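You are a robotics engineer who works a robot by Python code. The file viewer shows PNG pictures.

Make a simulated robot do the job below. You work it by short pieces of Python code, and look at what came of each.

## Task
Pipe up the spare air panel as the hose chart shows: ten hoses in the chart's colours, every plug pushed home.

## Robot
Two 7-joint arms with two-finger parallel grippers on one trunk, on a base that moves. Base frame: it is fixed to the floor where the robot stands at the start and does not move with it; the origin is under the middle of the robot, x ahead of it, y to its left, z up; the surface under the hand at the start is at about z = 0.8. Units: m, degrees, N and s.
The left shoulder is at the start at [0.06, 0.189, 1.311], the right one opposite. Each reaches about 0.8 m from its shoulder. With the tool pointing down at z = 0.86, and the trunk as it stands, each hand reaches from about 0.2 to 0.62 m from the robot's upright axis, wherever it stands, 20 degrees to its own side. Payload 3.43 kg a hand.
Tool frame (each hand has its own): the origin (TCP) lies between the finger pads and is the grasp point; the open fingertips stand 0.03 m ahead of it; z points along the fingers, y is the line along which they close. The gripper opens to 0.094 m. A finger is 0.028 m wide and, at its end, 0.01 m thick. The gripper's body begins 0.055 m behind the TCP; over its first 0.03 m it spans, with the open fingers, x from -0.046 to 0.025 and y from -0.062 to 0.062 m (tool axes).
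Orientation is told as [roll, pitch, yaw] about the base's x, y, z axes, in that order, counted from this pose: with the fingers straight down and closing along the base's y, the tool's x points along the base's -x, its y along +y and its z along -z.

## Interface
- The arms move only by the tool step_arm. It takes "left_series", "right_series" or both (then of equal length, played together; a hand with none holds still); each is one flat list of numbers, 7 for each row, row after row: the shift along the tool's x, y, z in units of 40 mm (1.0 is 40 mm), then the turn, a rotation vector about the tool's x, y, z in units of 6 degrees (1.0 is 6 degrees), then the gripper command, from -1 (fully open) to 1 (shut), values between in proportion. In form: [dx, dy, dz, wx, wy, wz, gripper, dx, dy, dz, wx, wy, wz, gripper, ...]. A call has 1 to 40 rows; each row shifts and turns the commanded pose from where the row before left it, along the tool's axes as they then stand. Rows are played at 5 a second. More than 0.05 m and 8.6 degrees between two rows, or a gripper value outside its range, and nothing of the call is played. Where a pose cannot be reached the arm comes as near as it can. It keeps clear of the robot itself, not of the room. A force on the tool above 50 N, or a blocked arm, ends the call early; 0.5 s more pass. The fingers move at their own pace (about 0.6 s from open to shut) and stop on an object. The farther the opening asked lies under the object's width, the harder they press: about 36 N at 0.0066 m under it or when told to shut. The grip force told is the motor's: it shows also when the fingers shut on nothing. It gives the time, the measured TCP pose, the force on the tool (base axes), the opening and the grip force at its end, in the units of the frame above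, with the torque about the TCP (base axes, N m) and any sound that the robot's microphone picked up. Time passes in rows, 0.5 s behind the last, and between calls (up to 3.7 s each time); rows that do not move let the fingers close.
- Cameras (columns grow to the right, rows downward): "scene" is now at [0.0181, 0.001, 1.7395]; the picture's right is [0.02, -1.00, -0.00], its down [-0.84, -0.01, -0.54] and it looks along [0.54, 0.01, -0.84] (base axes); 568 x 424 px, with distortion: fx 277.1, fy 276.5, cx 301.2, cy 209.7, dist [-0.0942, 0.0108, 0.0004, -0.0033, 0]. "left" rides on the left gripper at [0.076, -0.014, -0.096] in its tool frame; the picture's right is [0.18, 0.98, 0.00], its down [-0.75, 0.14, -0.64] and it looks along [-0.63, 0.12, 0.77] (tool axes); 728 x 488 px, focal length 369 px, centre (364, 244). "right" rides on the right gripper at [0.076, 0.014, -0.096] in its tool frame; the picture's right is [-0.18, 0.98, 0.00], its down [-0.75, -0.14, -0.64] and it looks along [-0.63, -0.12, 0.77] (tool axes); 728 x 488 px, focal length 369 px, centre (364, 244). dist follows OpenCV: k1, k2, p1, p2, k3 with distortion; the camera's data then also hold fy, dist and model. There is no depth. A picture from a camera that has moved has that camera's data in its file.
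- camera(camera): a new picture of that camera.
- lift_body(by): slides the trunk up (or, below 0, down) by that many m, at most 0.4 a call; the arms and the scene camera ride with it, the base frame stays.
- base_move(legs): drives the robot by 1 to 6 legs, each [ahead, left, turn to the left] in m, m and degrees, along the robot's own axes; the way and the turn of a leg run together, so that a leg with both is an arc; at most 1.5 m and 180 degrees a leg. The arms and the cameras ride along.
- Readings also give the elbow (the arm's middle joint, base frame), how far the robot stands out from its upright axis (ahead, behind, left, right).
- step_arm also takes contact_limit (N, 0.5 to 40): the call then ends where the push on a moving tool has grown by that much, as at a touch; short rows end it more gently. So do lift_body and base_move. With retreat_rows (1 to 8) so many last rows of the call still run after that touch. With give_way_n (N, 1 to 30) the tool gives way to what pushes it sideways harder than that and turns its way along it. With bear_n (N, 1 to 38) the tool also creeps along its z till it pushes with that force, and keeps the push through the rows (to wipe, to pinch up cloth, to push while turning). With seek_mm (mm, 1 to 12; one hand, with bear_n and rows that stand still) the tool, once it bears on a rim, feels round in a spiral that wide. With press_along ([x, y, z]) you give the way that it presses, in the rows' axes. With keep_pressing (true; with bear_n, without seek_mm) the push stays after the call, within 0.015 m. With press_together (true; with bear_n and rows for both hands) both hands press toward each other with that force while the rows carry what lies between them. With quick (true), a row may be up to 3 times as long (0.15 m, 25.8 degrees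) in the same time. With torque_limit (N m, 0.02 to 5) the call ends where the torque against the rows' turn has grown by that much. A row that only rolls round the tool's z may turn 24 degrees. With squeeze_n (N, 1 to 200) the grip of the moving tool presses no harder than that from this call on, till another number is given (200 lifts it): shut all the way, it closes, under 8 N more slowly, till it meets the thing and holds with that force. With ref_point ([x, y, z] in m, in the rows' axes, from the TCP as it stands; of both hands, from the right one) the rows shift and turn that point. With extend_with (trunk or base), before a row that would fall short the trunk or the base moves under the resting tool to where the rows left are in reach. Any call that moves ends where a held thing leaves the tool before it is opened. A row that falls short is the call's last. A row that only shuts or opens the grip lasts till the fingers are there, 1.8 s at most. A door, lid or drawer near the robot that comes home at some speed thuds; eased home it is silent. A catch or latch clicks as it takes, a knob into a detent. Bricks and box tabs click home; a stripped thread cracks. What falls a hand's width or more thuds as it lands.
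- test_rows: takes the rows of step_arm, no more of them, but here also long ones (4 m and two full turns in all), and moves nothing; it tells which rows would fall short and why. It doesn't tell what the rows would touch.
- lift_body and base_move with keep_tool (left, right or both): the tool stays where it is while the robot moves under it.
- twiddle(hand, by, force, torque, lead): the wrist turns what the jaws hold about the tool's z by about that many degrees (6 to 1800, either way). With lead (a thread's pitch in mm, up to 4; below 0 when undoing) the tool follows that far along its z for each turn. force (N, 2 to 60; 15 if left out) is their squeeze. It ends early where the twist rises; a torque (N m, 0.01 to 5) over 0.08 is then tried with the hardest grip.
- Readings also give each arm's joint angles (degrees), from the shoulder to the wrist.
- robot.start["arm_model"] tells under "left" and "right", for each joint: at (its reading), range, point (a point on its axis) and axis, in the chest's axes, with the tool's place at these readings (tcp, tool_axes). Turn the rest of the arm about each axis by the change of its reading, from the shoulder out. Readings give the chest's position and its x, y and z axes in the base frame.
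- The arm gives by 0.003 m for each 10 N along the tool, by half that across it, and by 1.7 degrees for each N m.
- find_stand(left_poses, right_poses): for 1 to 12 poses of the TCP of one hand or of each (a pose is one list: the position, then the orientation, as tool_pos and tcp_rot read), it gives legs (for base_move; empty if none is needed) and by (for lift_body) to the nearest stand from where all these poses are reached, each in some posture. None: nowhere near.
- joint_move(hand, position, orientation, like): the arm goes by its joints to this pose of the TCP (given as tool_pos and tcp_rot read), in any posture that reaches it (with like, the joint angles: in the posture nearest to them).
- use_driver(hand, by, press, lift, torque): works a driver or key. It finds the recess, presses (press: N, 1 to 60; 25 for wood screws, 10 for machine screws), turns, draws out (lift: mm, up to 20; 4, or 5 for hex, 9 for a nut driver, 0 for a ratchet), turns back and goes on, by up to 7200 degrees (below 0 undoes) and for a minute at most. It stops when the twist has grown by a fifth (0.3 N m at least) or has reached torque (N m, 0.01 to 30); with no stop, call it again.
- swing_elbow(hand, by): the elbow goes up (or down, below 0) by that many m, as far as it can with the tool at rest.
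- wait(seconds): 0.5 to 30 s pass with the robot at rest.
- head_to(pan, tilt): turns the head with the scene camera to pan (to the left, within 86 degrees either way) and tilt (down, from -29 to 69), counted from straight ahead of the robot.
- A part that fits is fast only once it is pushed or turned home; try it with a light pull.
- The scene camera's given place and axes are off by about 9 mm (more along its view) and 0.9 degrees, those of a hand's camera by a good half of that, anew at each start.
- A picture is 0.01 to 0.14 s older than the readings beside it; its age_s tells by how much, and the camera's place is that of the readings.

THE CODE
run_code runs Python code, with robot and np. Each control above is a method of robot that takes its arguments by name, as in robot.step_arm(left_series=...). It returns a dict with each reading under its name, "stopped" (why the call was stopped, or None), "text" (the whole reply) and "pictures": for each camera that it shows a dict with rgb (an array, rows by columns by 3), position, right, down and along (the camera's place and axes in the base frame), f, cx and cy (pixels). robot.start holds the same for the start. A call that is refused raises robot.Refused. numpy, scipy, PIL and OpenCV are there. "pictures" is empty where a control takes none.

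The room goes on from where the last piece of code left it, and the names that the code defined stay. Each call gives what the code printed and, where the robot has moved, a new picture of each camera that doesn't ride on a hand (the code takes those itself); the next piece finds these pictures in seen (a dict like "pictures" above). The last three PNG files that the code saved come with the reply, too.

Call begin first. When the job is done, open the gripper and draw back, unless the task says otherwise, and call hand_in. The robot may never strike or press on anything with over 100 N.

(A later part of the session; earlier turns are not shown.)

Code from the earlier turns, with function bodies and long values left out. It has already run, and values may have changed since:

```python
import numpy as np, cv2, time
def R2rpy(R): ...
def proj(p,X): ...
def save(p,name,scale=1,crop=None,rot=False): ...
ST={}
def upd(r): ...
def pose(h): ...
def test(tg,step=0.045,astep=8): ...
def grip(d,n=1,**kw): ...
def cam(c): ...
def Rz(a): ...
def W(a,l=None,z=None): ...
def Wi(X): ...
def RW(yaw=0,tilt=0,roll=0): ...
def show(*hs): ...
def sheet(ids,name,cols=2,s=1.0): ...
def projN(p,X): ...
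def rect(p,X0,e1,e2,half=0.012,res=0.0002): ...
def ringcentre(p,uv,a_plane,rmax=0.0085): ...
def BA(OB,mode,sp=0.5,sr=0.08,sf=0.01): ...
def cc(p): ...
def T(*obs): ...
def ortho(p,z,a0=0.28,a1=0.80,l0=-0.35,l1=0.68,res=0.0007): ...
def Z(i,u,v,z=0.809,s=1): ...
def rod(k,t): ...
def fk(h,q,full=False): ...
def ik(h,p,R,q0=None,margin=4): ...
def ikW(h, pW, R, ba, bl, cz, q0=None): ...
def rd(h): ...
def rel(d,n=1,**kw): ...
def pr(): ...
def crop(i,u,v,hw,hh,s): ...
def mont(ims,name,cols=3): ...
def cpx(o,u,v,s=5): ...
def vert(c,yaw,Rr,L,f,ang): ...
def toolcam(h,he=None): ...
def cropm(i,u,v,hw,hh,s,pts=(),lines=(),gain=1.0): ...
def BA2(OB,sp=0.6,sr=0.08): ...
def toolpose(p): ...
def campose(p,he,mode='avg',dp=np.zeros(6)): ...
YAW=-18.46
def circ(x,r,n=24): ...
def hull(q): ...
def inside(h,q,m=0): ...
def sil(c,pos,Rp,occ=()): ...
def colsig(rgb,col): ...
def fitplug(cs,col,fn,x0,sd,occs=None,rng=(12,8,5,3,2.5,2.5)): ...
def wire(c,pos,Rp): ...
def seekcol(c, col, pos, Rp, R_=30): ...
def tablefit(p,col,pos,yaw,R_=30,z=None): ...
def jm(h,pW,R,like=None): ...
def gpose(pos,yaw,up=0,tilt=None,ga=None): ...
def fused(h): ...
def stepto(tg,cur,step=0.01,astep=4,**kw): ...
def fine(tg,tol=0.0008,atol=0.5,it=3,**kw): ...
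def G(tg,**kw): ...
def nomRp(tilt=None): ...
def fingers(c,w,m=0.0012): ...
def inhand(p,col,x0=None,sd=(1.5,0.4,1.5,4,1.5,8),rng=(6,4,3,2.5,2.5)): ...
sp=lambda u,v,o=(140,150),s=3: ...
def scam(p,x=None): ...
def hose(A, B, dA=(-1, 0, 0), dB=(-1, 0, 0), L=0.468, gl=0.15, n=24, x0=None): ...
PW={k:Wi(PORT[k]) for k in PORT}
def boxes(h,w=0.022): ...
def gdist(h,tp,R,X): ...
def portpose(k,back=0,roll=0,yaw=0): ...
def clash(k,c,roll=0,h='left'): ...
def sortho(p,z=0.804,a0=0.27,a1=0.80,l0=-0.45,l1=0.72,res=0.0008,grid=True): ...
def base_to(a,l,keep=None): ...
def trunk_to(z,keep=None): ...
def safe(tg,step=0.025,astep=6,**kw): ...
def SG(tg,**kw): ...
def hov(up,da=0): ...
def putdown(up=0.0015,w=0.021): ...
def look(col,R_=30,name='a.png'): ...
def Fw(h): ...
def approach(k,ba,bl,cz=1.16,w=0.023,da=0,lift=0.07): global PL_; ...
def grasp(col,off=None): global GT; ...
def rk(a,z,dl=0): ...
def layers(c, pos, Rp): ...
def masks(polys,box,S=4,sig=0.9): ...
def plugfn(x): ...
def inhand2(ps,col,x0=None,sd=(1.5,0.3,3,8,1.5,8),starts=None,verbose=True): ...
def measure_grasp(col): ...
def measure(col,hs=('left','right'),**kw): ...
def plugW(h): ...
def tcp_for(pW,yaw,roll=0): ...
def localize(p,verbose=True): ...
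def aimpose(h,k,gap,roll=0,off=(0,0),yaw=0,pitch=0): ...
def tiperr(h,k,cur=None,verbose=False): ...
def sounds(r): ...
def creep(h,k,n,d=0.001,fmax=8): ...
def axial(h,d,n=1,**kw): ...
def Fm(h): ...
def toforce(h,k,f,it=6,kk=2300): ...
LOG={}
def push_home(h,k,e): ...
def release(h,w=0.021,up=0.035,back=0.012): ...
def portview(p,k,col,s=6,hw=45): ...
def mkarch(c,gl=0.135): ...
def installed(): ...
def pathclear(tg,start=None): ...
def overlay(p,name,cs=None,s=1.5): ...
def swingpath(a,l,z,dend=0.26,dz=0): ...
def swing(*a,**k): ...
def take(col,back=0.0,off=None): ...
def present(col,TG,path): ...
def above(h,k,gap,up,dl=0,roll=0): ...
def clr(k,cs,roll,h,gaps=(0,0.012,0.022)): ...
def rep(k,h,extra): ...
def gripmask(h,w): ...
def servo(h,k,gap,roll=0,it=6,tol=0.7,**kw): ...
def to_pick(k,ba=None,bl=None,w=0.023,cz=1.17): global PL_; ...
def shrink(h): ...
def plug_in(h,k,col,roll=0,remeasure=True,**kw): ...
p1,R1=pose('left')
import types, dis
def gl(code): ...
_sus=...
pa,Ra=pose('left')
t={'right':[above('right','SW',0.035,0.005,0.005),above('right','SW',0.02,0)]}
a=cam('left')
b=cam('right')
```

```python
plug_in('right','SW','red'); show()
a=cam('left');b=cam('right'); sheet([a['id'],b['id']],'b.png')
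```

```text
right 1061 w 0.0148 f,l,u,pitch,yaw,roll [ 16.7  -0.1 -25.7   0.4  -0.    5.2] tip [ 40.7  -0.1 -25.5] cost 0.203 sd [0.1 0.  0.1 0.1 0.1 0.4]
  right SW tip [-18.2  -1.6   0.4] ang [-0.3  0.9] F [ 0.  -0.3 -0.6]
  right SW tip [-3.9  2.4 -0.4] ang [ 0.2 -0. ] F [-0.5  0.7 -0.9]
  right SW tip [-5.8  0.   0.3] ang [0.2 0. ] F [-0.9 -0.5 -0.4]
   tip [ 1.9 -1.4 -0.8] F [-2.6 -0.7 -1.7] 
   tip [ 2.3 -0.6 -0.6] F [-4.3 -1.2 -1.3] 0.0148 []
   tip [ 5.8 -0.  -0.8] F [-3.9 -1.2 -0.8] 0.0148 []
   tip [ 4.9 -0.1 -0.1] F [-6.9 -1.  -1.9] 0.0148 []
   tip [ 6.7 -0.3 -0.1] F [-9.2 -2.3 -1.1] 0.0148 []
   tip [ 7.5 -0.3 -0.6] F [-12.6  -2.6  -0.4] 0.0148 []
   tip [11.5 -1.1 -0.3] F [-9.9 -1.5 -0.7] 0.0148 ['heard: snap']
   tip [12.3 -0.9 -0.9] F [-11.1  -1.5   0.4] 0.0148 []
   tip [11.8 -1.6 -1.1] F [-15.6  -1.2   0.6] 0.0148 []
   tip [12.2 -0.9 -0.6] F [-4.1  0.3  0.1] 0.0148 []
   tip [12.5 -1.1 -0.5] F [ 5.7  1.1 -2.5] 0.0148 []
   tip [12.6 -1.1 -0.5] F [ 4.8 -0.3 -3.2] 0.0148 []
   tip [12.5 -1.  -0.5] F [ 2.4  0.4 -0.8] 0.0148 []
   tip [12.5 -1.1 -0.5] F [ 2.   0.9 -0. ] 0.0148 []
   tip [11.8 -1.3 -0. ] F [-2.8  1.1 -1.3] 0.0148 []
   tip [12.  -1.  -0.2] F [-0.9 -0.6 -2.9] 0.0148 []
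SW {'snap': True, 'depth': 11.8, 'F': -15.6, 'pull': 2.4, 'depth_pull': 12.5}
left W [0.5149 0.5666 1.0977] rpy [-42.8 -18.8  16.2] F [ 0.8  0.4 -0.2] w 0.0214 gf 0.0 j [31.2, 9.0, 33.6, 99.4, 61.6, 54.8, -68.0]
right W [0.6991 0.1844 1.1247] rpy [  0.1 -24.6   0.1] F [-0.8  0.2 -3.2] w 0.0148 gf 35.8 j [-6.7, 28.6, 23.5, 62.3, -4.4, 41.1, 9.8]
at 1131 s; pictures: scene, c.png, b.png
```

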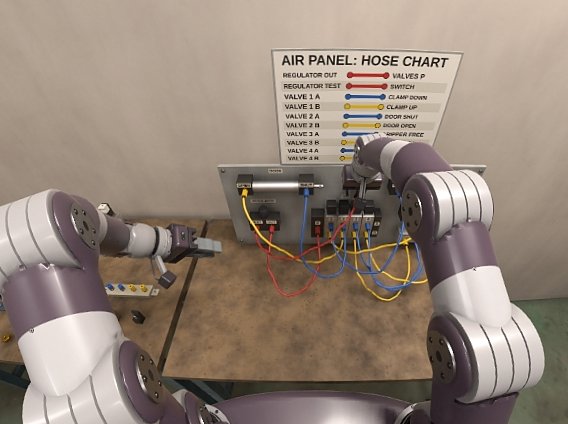

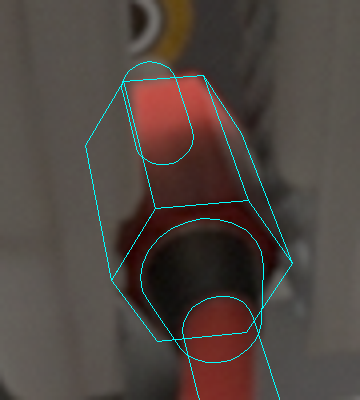

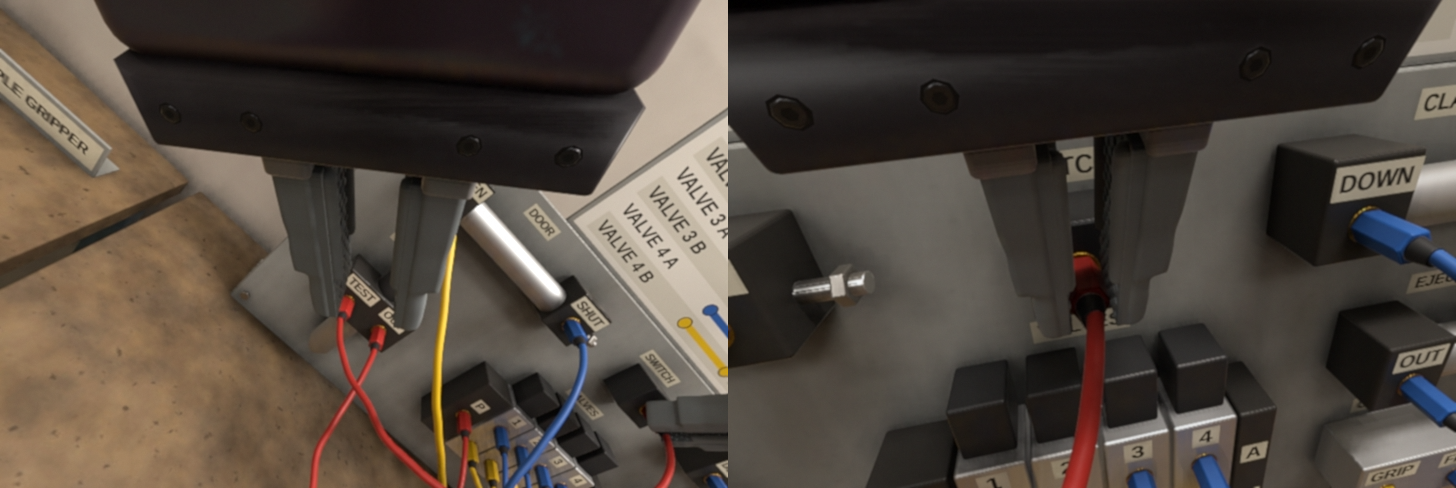

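```python
release('right'); show()
b1=cam('right')
pa,Ra=pose('right')
t={'right':[(pa+W(-0.05,0.0,0.02),Ra),(pa+W(-0.12,0.0,0.03),Ra)]}; print(pathclear(t)); safe(t,step=0.012,contact_limit=4); show()
b=cam('right'); sheet([b1['id'],b['id']],'b.png'); save(cam('scene'),'c.png',3,crop=(130,130,470,360))
for k in LOG: print(k,LOG[k]) if isinstance(LOG,dict) else print(k)
```

```text
left W [0.5148 0.567  1.0977] rpy [-42.8 -18.8  16.2] F [-0.  -0.5  1. ] w 0.0214 gf 0.0 j [31.2, 9.0, 33.6, 99.4, 61.6, 54.8, -68.0]
right W [0.6869 0.1875 1.16  ] rpy [  0.1 -24.4   0.1] F [1.5 0.4 0.7] w 0.0213 gf 0.0 j [-7.0, 25.0, 22.1, 63.5, -4.2, 45.0, 9.7]
{'right': (0.029, 'tip', 'TEST-SW', 0, array([0.68 , 0.188, 1.163]))}
left W [0.5149 0.5669 1.0976] rpy [-42.8 -18.8  16.2] F [-0.5 -0.4  0.1] w 0.0214 gf 0.0 j [31.1, 9.2, 33.5, 99.2, 61.6, 54.8, -67.9]
right W [0.5662 0.1858 1.1883] rpy [  0.1 -24.4   0.1] F [ 0.5  0.8 -0.3] w 0.0213 gf 0.0 j [-9.3, -2.4, 29.7, 89.5, -6.3, 39.1, 13.7]
B3 {'snap': True, 'depth': 12, 'pull': 6.5}
GRIP {'snap': True, 'depth': 10.9, 'F': -16.4, 'pull': 4.3, 'depth_pull': 10.5}
A3 {'snap': True, 'depth': 11.9, 'F': -15.5, 'pull': 2.4, 'depth_pull': 11.8}
FREE {'snap': True, 'depth': 10.5, 'F': -19.7, 'pull': 4.1, 'depth_pull': 11.5}
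B4 {'snap': True, 'depth': 11.3, 'F': -16.4, 'pull': 3.3, 'depth_pull': 11.4}
EIN {'snap': True, 'depth': 12.6, 'F': -16.1, 'pull': 3.8, 'depth_pull': 12.5}
A4 {'snap': True, 'depth': 11.6, 'F': -18.5, 'pull': 3.0, 'depth_pull': 11.5}
EOUT {'snap': True, 'depth': 11.7, 'F': -15.9, 'pull': 4.0, 'depth_pull': 11.5}
ROUT {'snap': True, 'depth': 11.8, 'F': -18.8, 'pull': 4.2, 'depth_pull': 11.3}
P {'snap': True, 'depth': 12.2, 'F': -19.1, 'pull': 4.4, 'depth_pull': 12.1}
B2 {'snap': True, 'depth': 11.9, 'F': -17.8, 'pull': 3.8, 'depth_pull': 11.3}
OPEN {'snap': True, 'depth': 12.1, 'F': -15.9, 'pull': 4.2, 'depth_pull': 11.8}
B1 {'snap': True, 'depth': 11.4, 'F': -18.7, 'pull': 3.1, 'depth_pull': 12.2}
UP {'snap': True, 'depth': 13.0, 'F': -17.2, 'pull': 3.3, 'depth_pull': 12.0}
A1 {'snap': True, 'depth': 10.3, 'F': -17.3, 'pull': 3.7, 'depth_pull': 9.8}
DOWN {'snap': True, 'depth': 11.5, 'F': -15.3, 'pull': 4.6, 'depth_pull': 10.9}
A2 {'snap': True, 'depth': 11.7, 'F': -16.2, 'pull': 3.8, 'depth_pull': 11.6}
SHUT {'snap': True, 'depth': 11.6, 'F': -18.6, 'pull': 2.5, 'depth_pull': 11.6}
TEST {'snap': True, 'depth': 11.1, 'F': -16.4, 'pull': 4.6, 'depth_pull': 10.5}
SW {'snap': True, 'depth': 11.8, 'F': -15.6, 'pull': 2.4, 'depth_pull': 12.5}
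at 1140 s; pictures: scene, b.png, c.png
```

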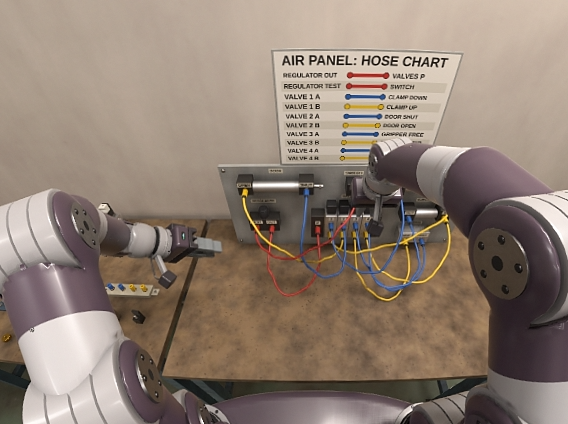

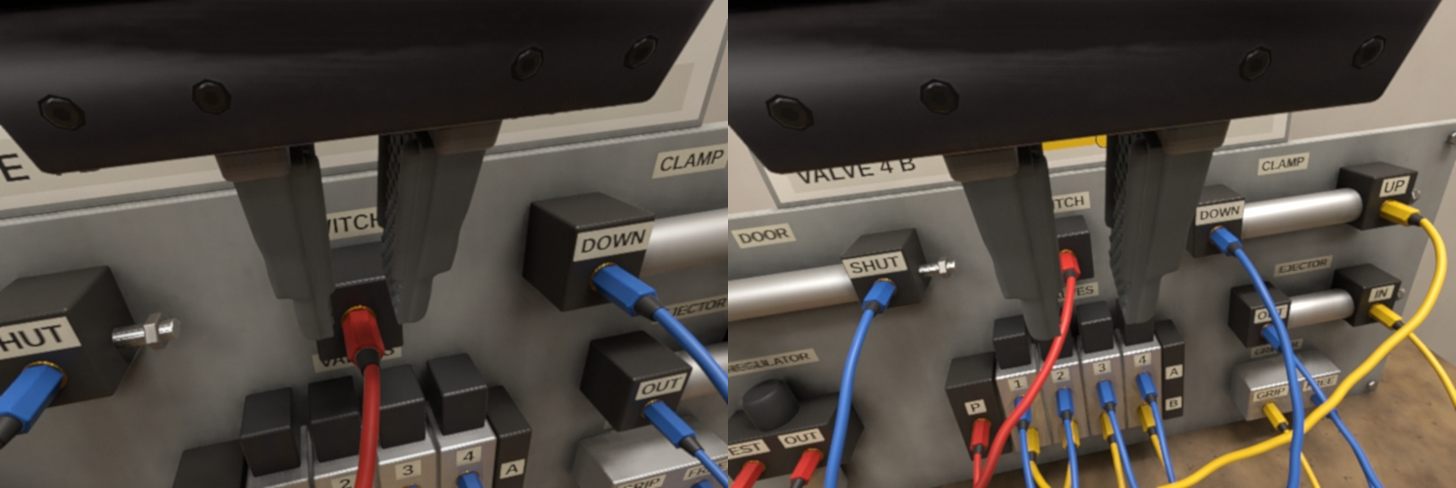

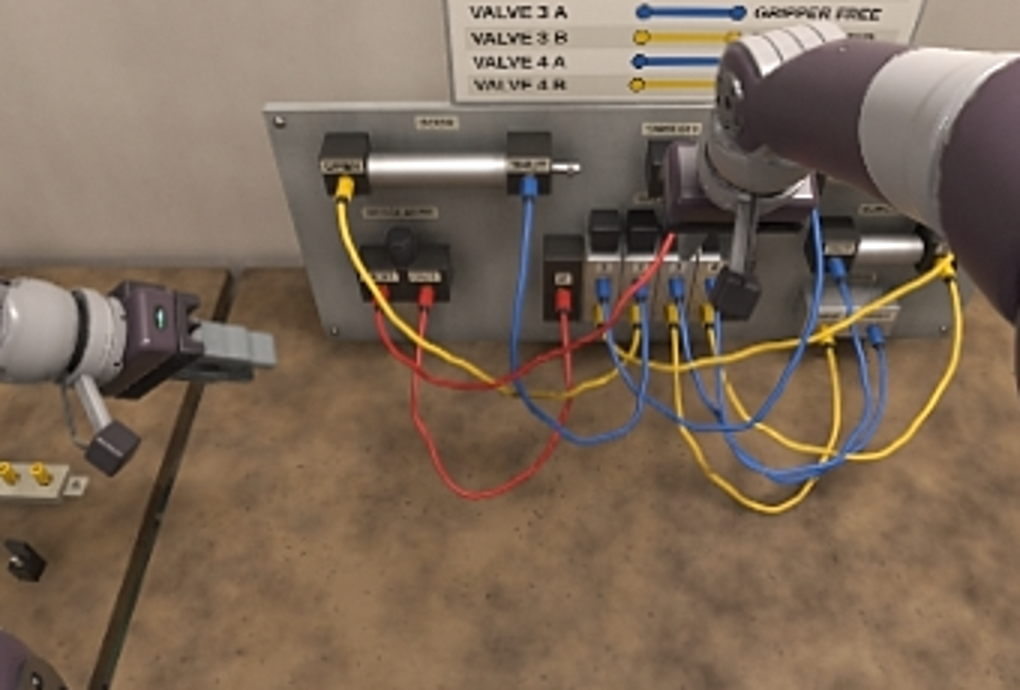

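```python
grip({'left':-1,'right':-1}); show()
def campos(h,tp,R):
    return tp+R@np.array([0.076,-0.014 if h=='left' else 0.014,-0.096])
V1={'left':[(W(0.53,0.52,1.17),RW(-20,25,-15)),(W(0.58,0.40,1.17),RW(-50,15,0))],
    'right':[(W(0.55,0.13,1.19),RW(-20,20,0)),(W(0.58,0.06,1.17),RW(-45,15,0))]}
print(R2rpy(Rz(-YAW)@RW(-20,25,-15)), R2rpy(Rz(-YAW)@RW(0,25,0)))
print(pathclear(V1)); print(test(V1))
for hh in V1: print(hh,Wi(campos(hh,*V1[hh][-1])))
```

```text
left W [0.5144 0.5672 1.0982] rpy [-42.8 -18.6  16.2] F [-0.2 -0.1  0.1] w 0.0937 gf 0.0 j [31.2, 9.3, 33.4, 99.1, 61.4, 54.9, -67.7]
right W [0.5665 0.1862 1.1885] rpy [ -0.1 -24.9   0.1] F [-0.3  0.3 -0.3] w 0.0938 gf 0.0 j [-9.5, -2.6, 29.8, 89.7, -6.6, 38.6, 14.1]
[-16.4703 -24.0929 -13.1183] [  0. -25.  -0.]
{'left': (0.081, 'tip', 'A2-SHUT', 1, array([0.58, 0.4 , 1.17])), 'right': (0.062, 'tip', 'A1-DOWN', 1, array([0.58, 0.06, 1.17]))}
every row is in reach
left [0.5061 0.4663 1.2431]
right [0.5204 0.1394 1.2431]
at 1140 s; pictures: scene
```

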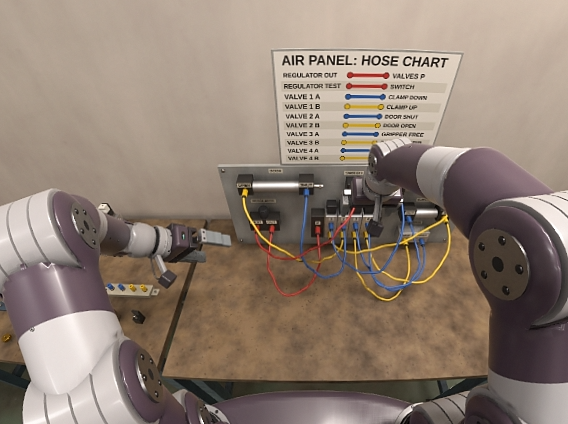

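```python
safe(V1,step=0.02,contact_limit=4); show()
va=cam('left'); vb=cam('right'); save(va,'a.png',2); save(vb,'b.png',2)
```

```text
left W [0.5827 0.3982 1.1697] rpy [  0.  -15.1 -49.9] F [-0.6  0.3  1.1] w 0.0937 gf 0.1 j [-8.8, 16.4, 17.1, 81.0, 12.3, 54.6, -47.9]
right W [0.5786 0.0589 1.1705] rpy [  0.3 -14.9 -44.9] F [ 0.  -0.7  0.3] w 0.0938 gf 0.0 j [4.4, 10.0, 25.8, 78.3, -11.6, 54.8, 46.7]
at 1150 s; pictures: scene, a.png, b.png
```

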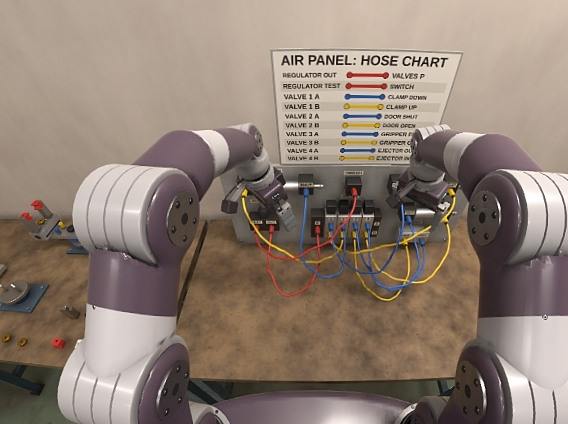

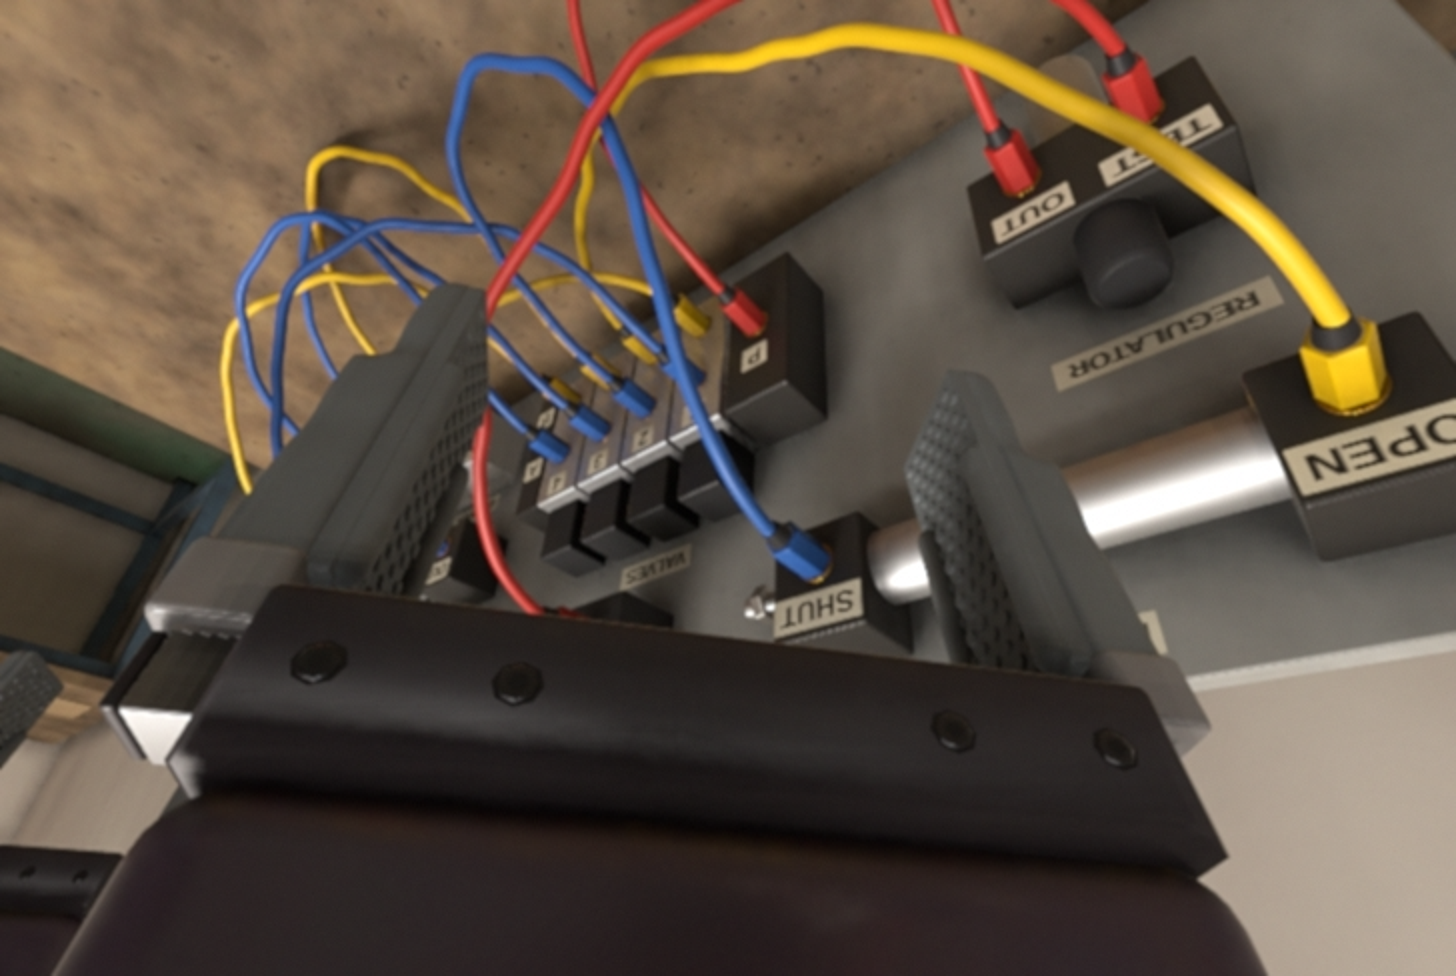

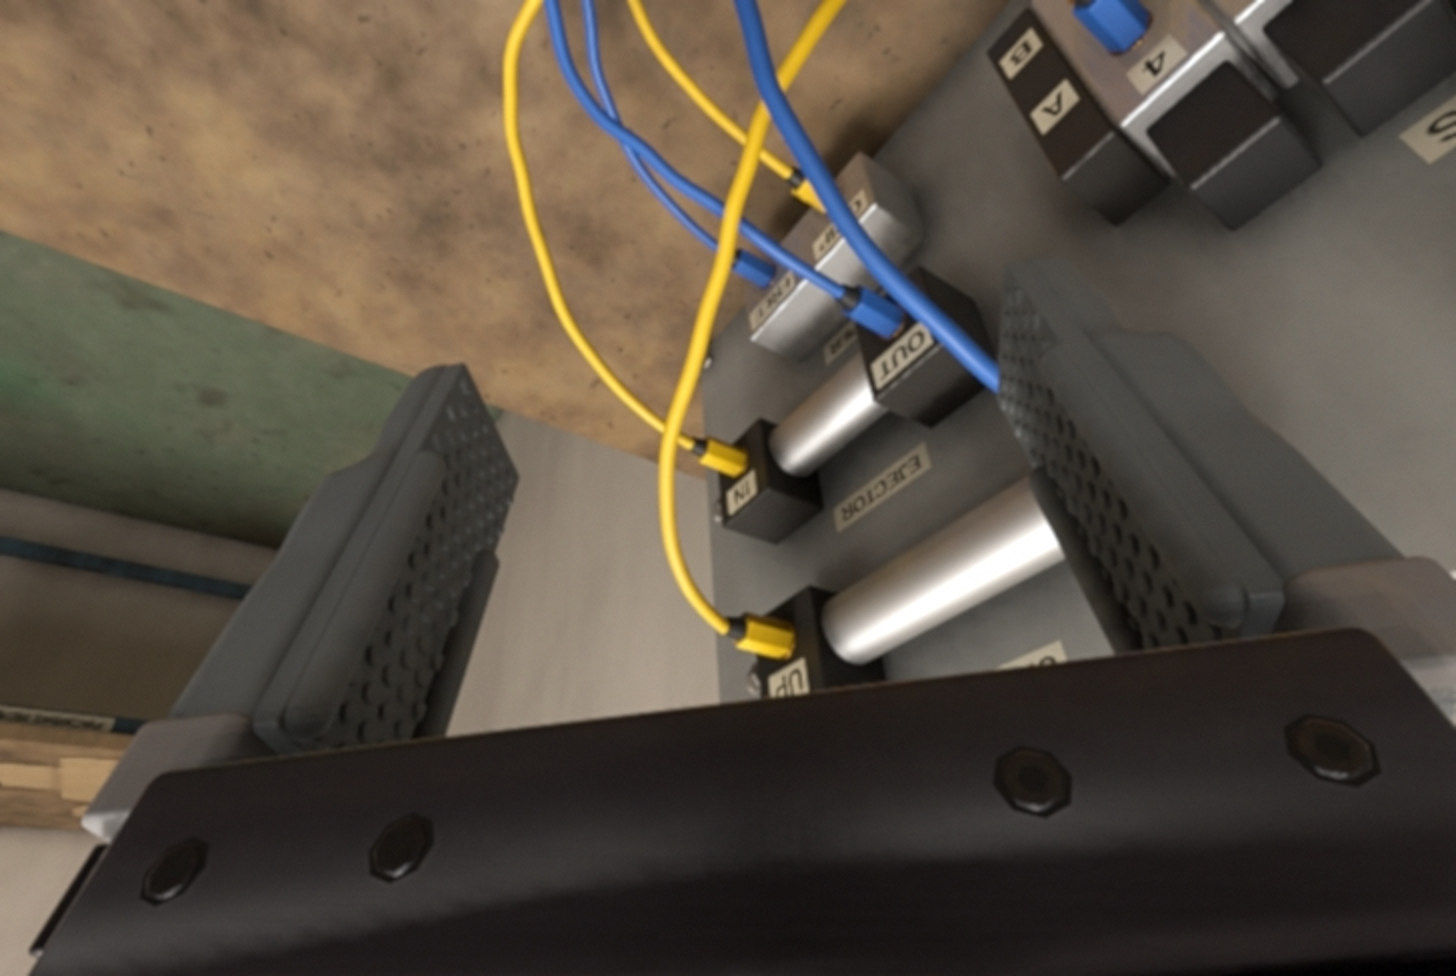

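```python
V2={'left':[(W(0.58,0.44,1.17),RW(-30,15,0))],'right':[(W(0.57,0.08,1.17),RW(0,15,0)),(W(0.59,0.14,1.17),RW(35,12,0))]}
print(pathclear(V2)); print(test(V2))
V2['left']=V2['left']*2
safe(V2,step=0.02,contact_limit=4); show()
vc=cam('left'); vd=cam('right'); sheet([vc['id'],vd['id']],'b.png')
from PIL import Image, ImageDraw
def seat(p,k,s=7,hw=24):
    c=projN(p,np.array([W(*PW[k])-W(0.008,0,0)]))[0] if False else proj(p,W(*PW[k])-W(0.008,0,0))
    c=np.array(c).ravel()[:2]
    im=Image.fromarray(p['rgb']).crop((int(c[0]-hw),int(c[1]-hw),int(c[0]+hw),int(c[1]+hw))).rotate(180).resize((2*hw*s,2*hw*s),Image.BICUBIC)
    ImageDraw.Draw(im).text((4,4),k+' '+str(p['id']),fill=(255,255,255)); return im
print({k:np.round(PW[k],3) for k in list(PW)[:3]})
ims=[seat(vd,k) for k in ('A1','A2','A3','A4','B1','B2','B3','B4')]+[seat(vc,k) for k in ('A1','A2','B1','B2')]
mont(ims,'a.png',4)
```

```text
{'left': (0.079, 'tip', 'B2-OPEN', 0, array([0.58, 0.44, 1.17])), 'right': (0.064, 'tip', 'A1-DOWN', 0, array([0.578, 0.061, 1.17 ]))}
every row is in reach
left W [0.5779 0.4431 1.171 ] rpy [  0.1 -15.3 -30. ] F [0.3 0.  1.4] w 0.0937 gf 0.0 j [-5.1, 9.8, 24.1, 82.3, 8.4, 50.0, -30.1]
right W [0.5936 0.1397 1.1696] rpy [  0.2 -11.9  34.8] F [-0.3  0.8  0.1] w 0.0938 gf 0.1 j [1.7, 16.7, 18.3, 79.6, 8.6, 56.1, -40.1]
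{'A1': array([0.727, 0.246, 0.955]), 'A2': array([0.727, 0.205, 0.955]), 'A3': array([0.727, 0.165, 0.955])}
at 1155 s; pictures: scene, b.png, a.png
```

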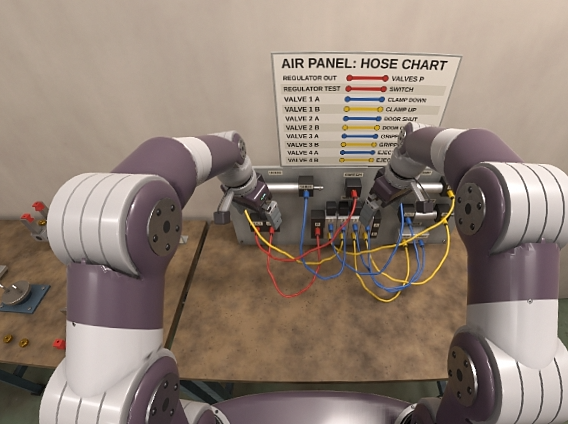

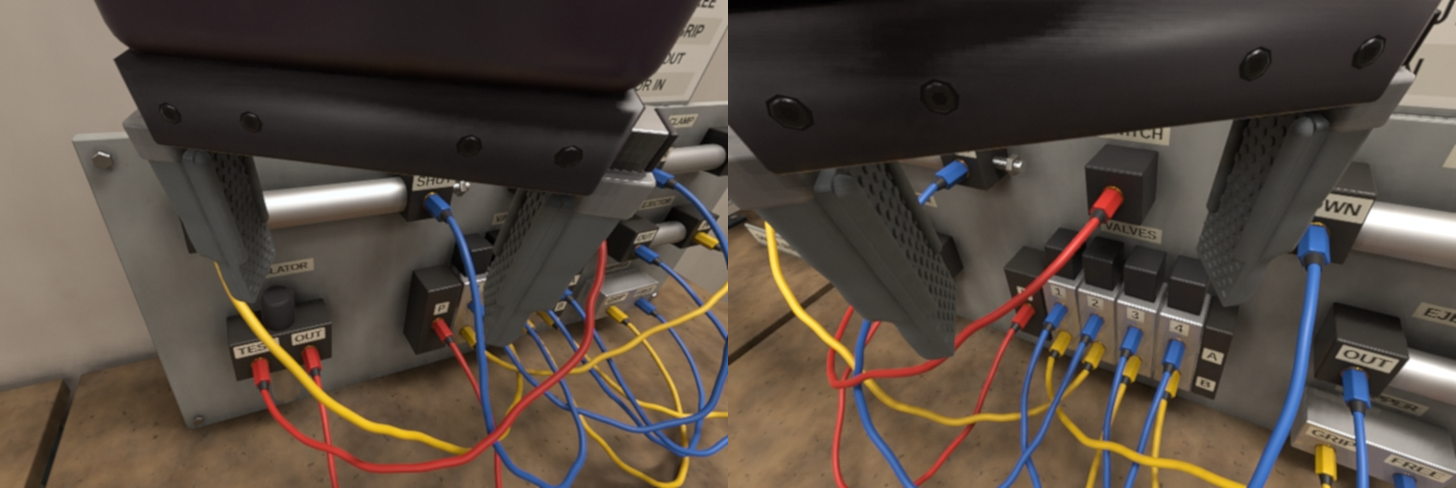

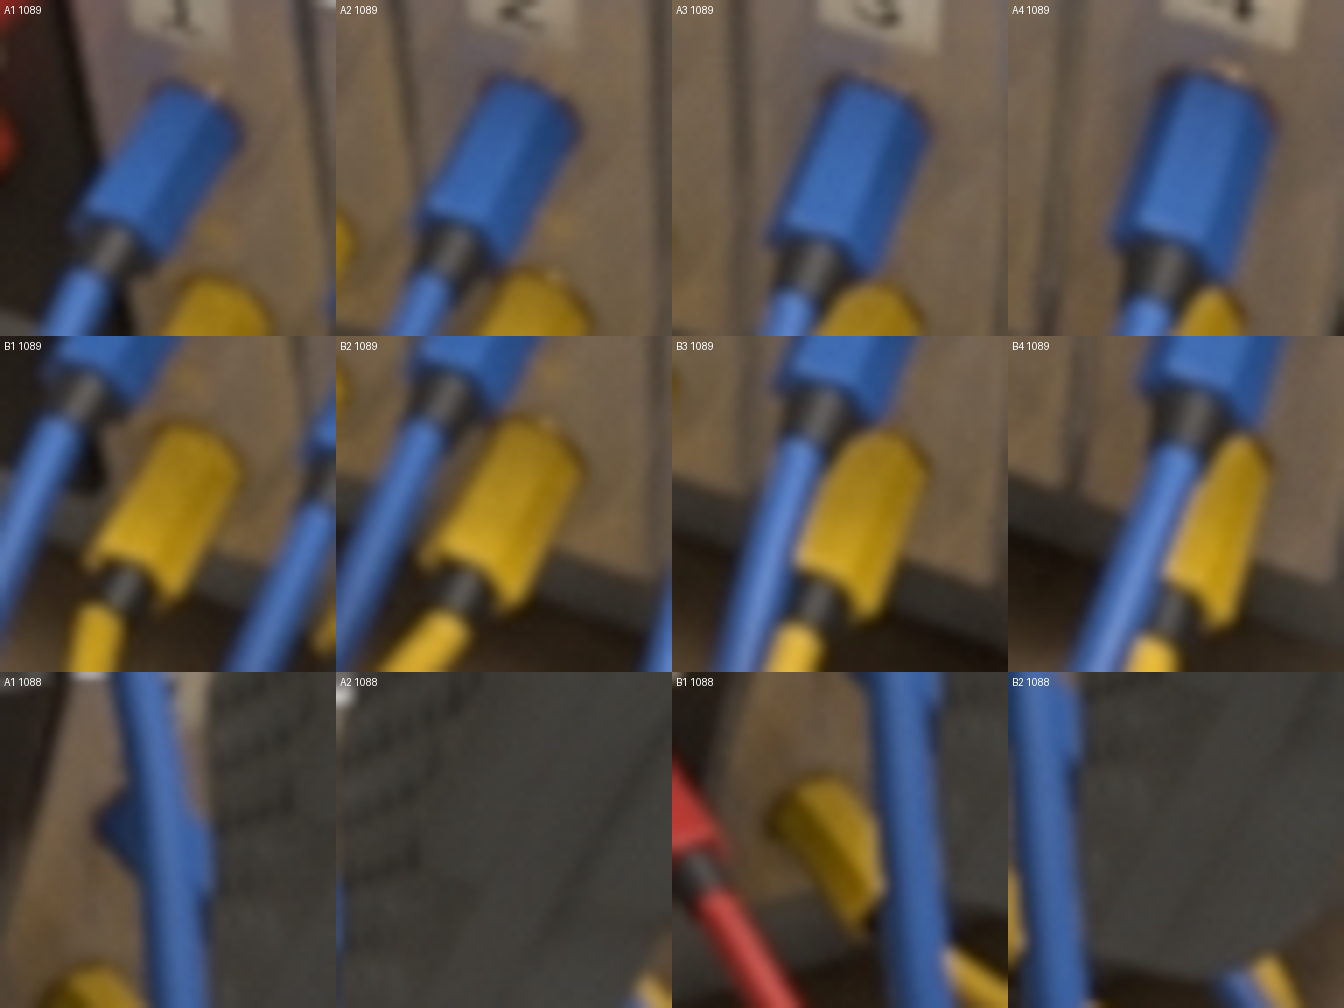

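```python
V3={'left':[(W(0.53,0.50,1.18),RW(-10,20,0)),(W(0.47,0.60,1.16),RW(0,20,0))],'right':[(W(0.53,0.08,1.19),RW(10,20,0)),(W(0.45,-0.06,1.17),RW(0,20,0))]}
print(pathclear(V3)); safe(V3,step=0.02,contact_limit=4)
r_=upd(robot.base_move(legs=[[-0.10,0,0]],contact_limit=6)); print(r_['stopped']); show()
s1=cam('scene'); save(s1,'a.png',2); save(s1,'c.png',5,crop=(200,30,470,290))
sheet([cam('left')['id'],cam('right')['id']],'b.png')
```

```text
{'left': (0.081, 'tip', 'B2-OPEN', 0, array([0.573, 0.449, 1.172])), 'right': (0.083, 'tip', 'A1-DOWN', 0, array([0.588, 0.135, 1.171]))}
None
left W [0.3683 0.5986 1.1611] rpy [ -0.1 -20.1   0.3] F [-0.4 -0.1  0.4] w 0.0937 gf 0.0 j [19.3, -12.8, 31.6, 106.8, 11.4, 35.8, -27.8]
right W [ 0.345  -0.0583  1.17  ] rpy [  0.1 -19.8   0.3] F [0.2 0.5 0.1] w 0.0938 gf 0.0 j [37.0, -7.7, 27.0, 104.9, 18.2, 41.2, -48.9]
at 1168 s; pictures: scene, a.png, c.png, b.png
```

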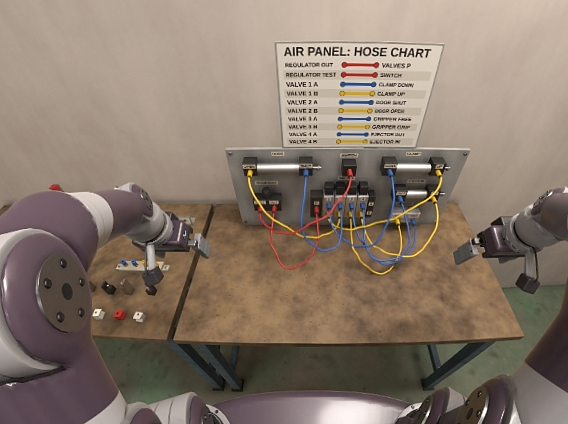

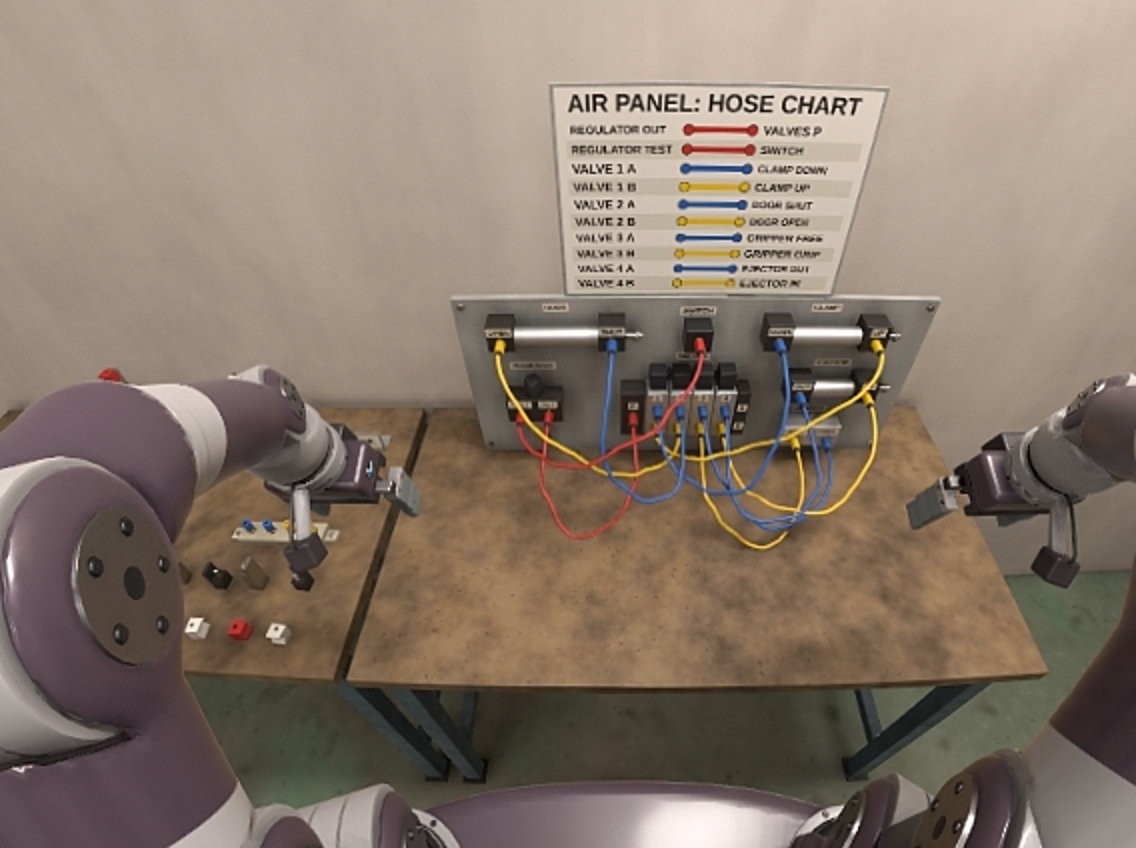

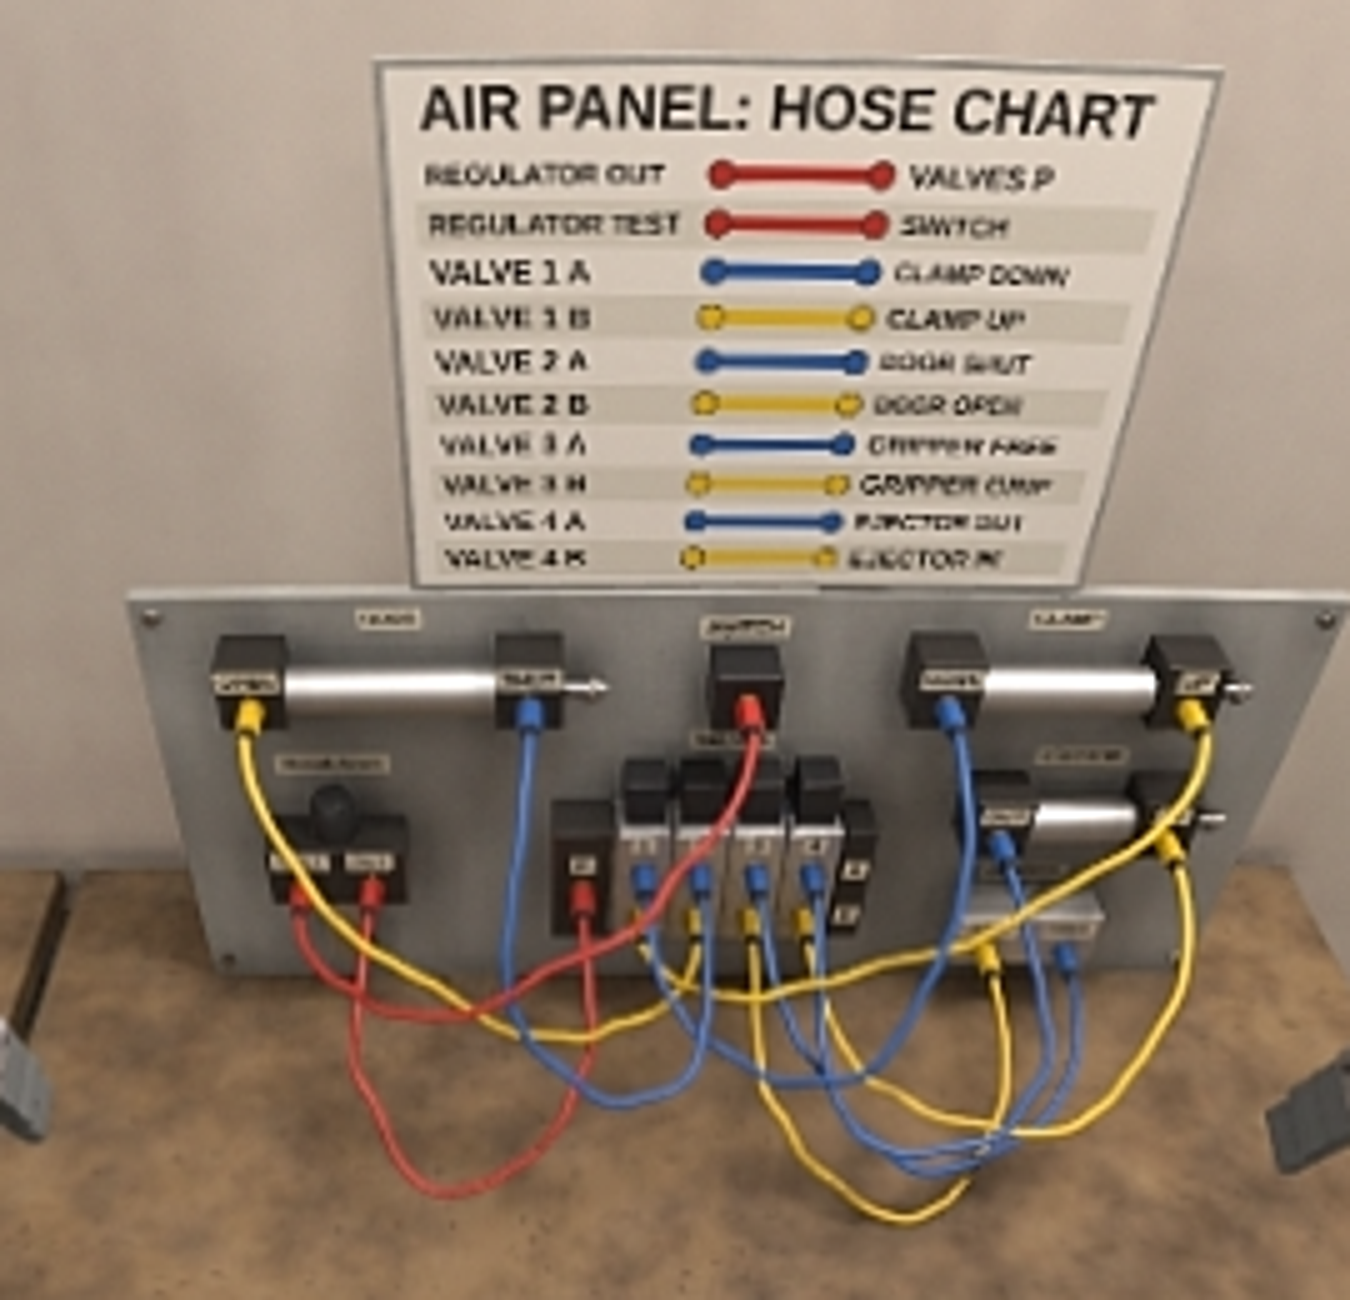

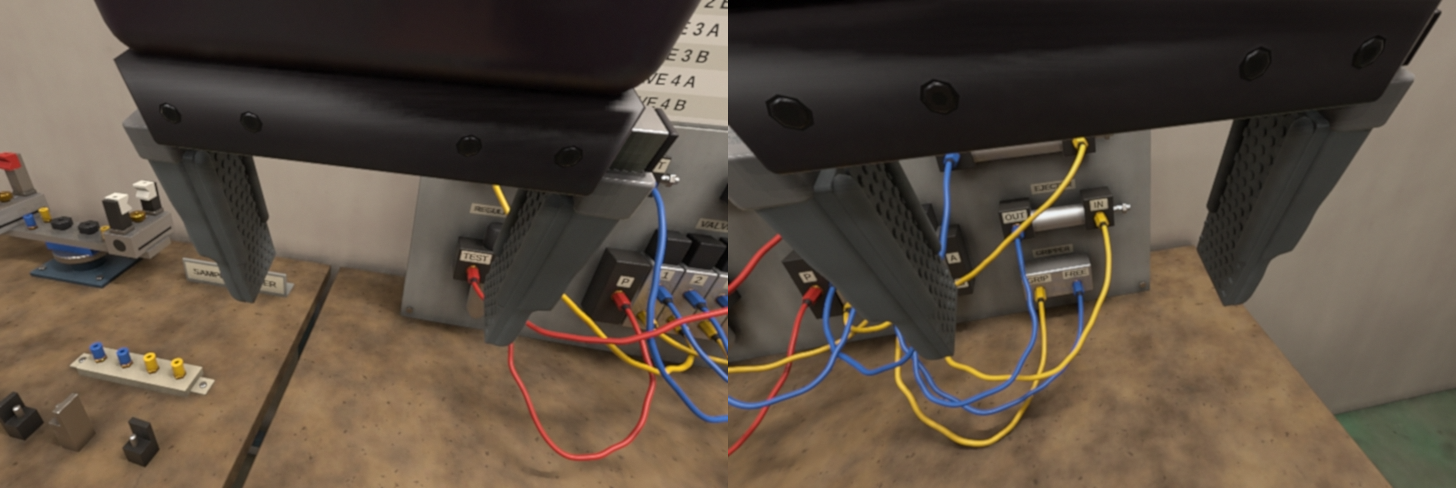

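```python
save(robot.start['pictures']['scene'],'a.png',2) if 'id' in robot.start['pictures']['scene'] else Image.fromarray(robot.start['pictures']['scene']['rgb']).resize((1136,848),Image.BICUBIC).save('a.png')
V4={'left':[(W(0.30,0.36,1.14),RW(0,20,0))]}; print(pathclear(V4)); safe(V4,step=0.02,contact_limit=4)
r_=upd(robot.wait(seconds=5)); print(r_['text'][-300:])
save(cam('scene'),'c.png',2); show()
```

```text
{'left': (0.233, 'tip', 'A2-SHUT', 0, array([0.311, 0.397, 1.143]))}
 1.4853]
trunk travel left (down, up): [-0.762, 0.228]
robot x, y, heading: [0.0697, 0.3043, -18.1]
stands out: [0.399, 0.257, 0.288, 0.436]
chest position: [0.0675, 0.3044, 1.1887]
chest axes: [[0.9512, -0.3086, -0.0005], [0.3086, 0.9512, 0.0006], [0.0003, -0.0008, 1.0]]
head pan, tilt: [0.0, 45.0]
left W [0.3016 0.3626 1.1387] rpy [ -0.  -20.1   0.3] F [-0.5  0.   0.2] w 0.0937 gf 0.0 j [-34.6, -16.9, 30.6, 118.8, -21.1, 32.5, 50.6]
right W [ 0.3467 -0.0601  1.1692] rpy [  0.2 -19.8   0.3] F [ 0.2 -0.9  0.6] w 0.0938 gf 0.0 j [37.0, -7.7, 27.0, 104.9, 18.2, 41.2, -48.9]
at 1184 s; pictures: scene, a.png, c.png
```

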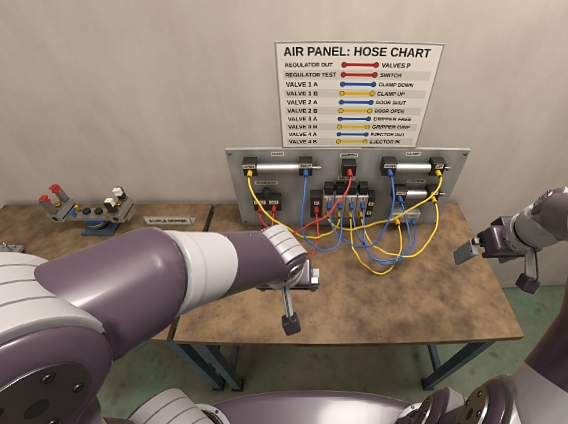

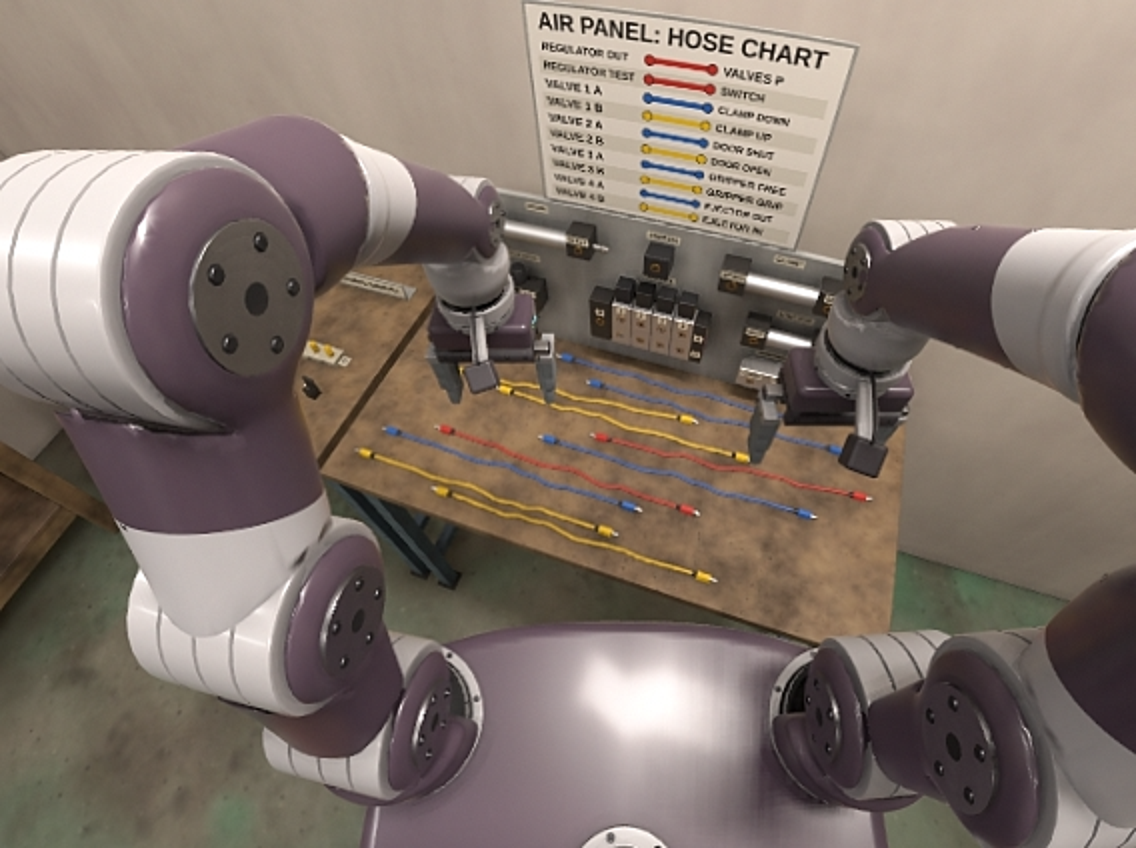

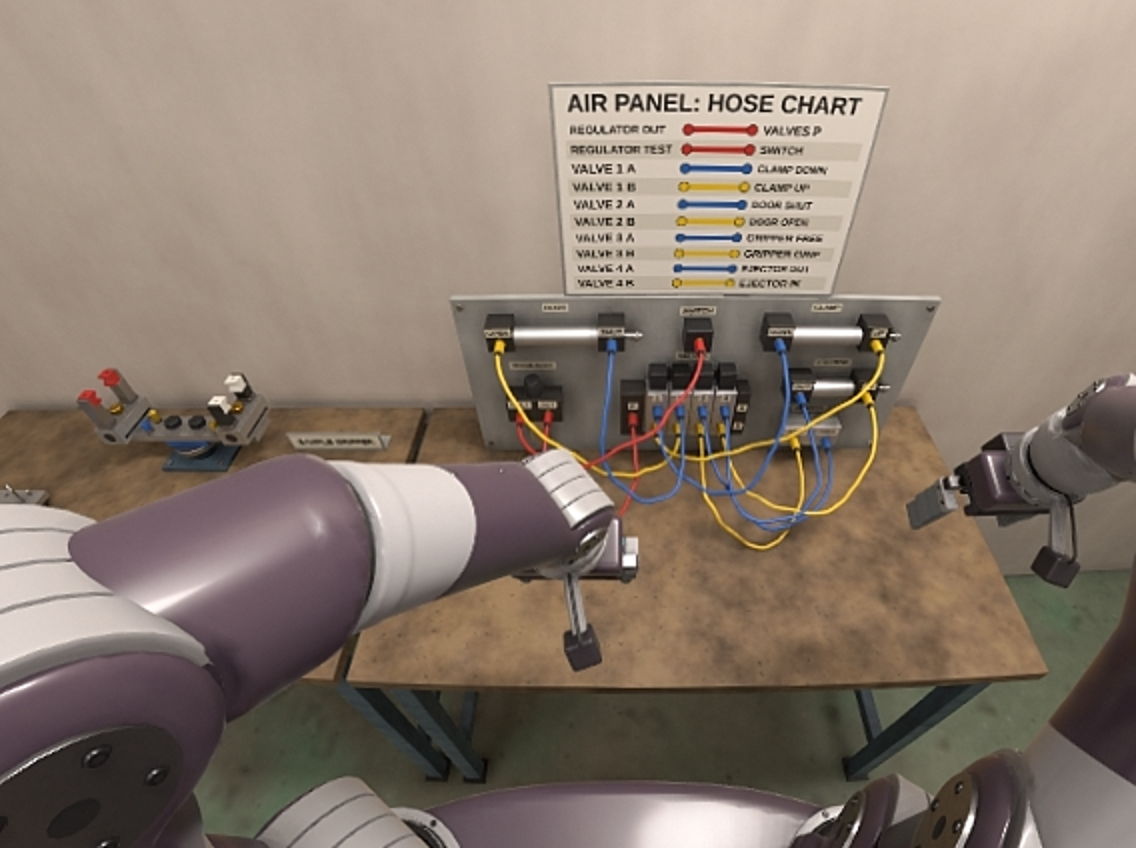

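Request:
hand_in()

```text
Handed in.
```

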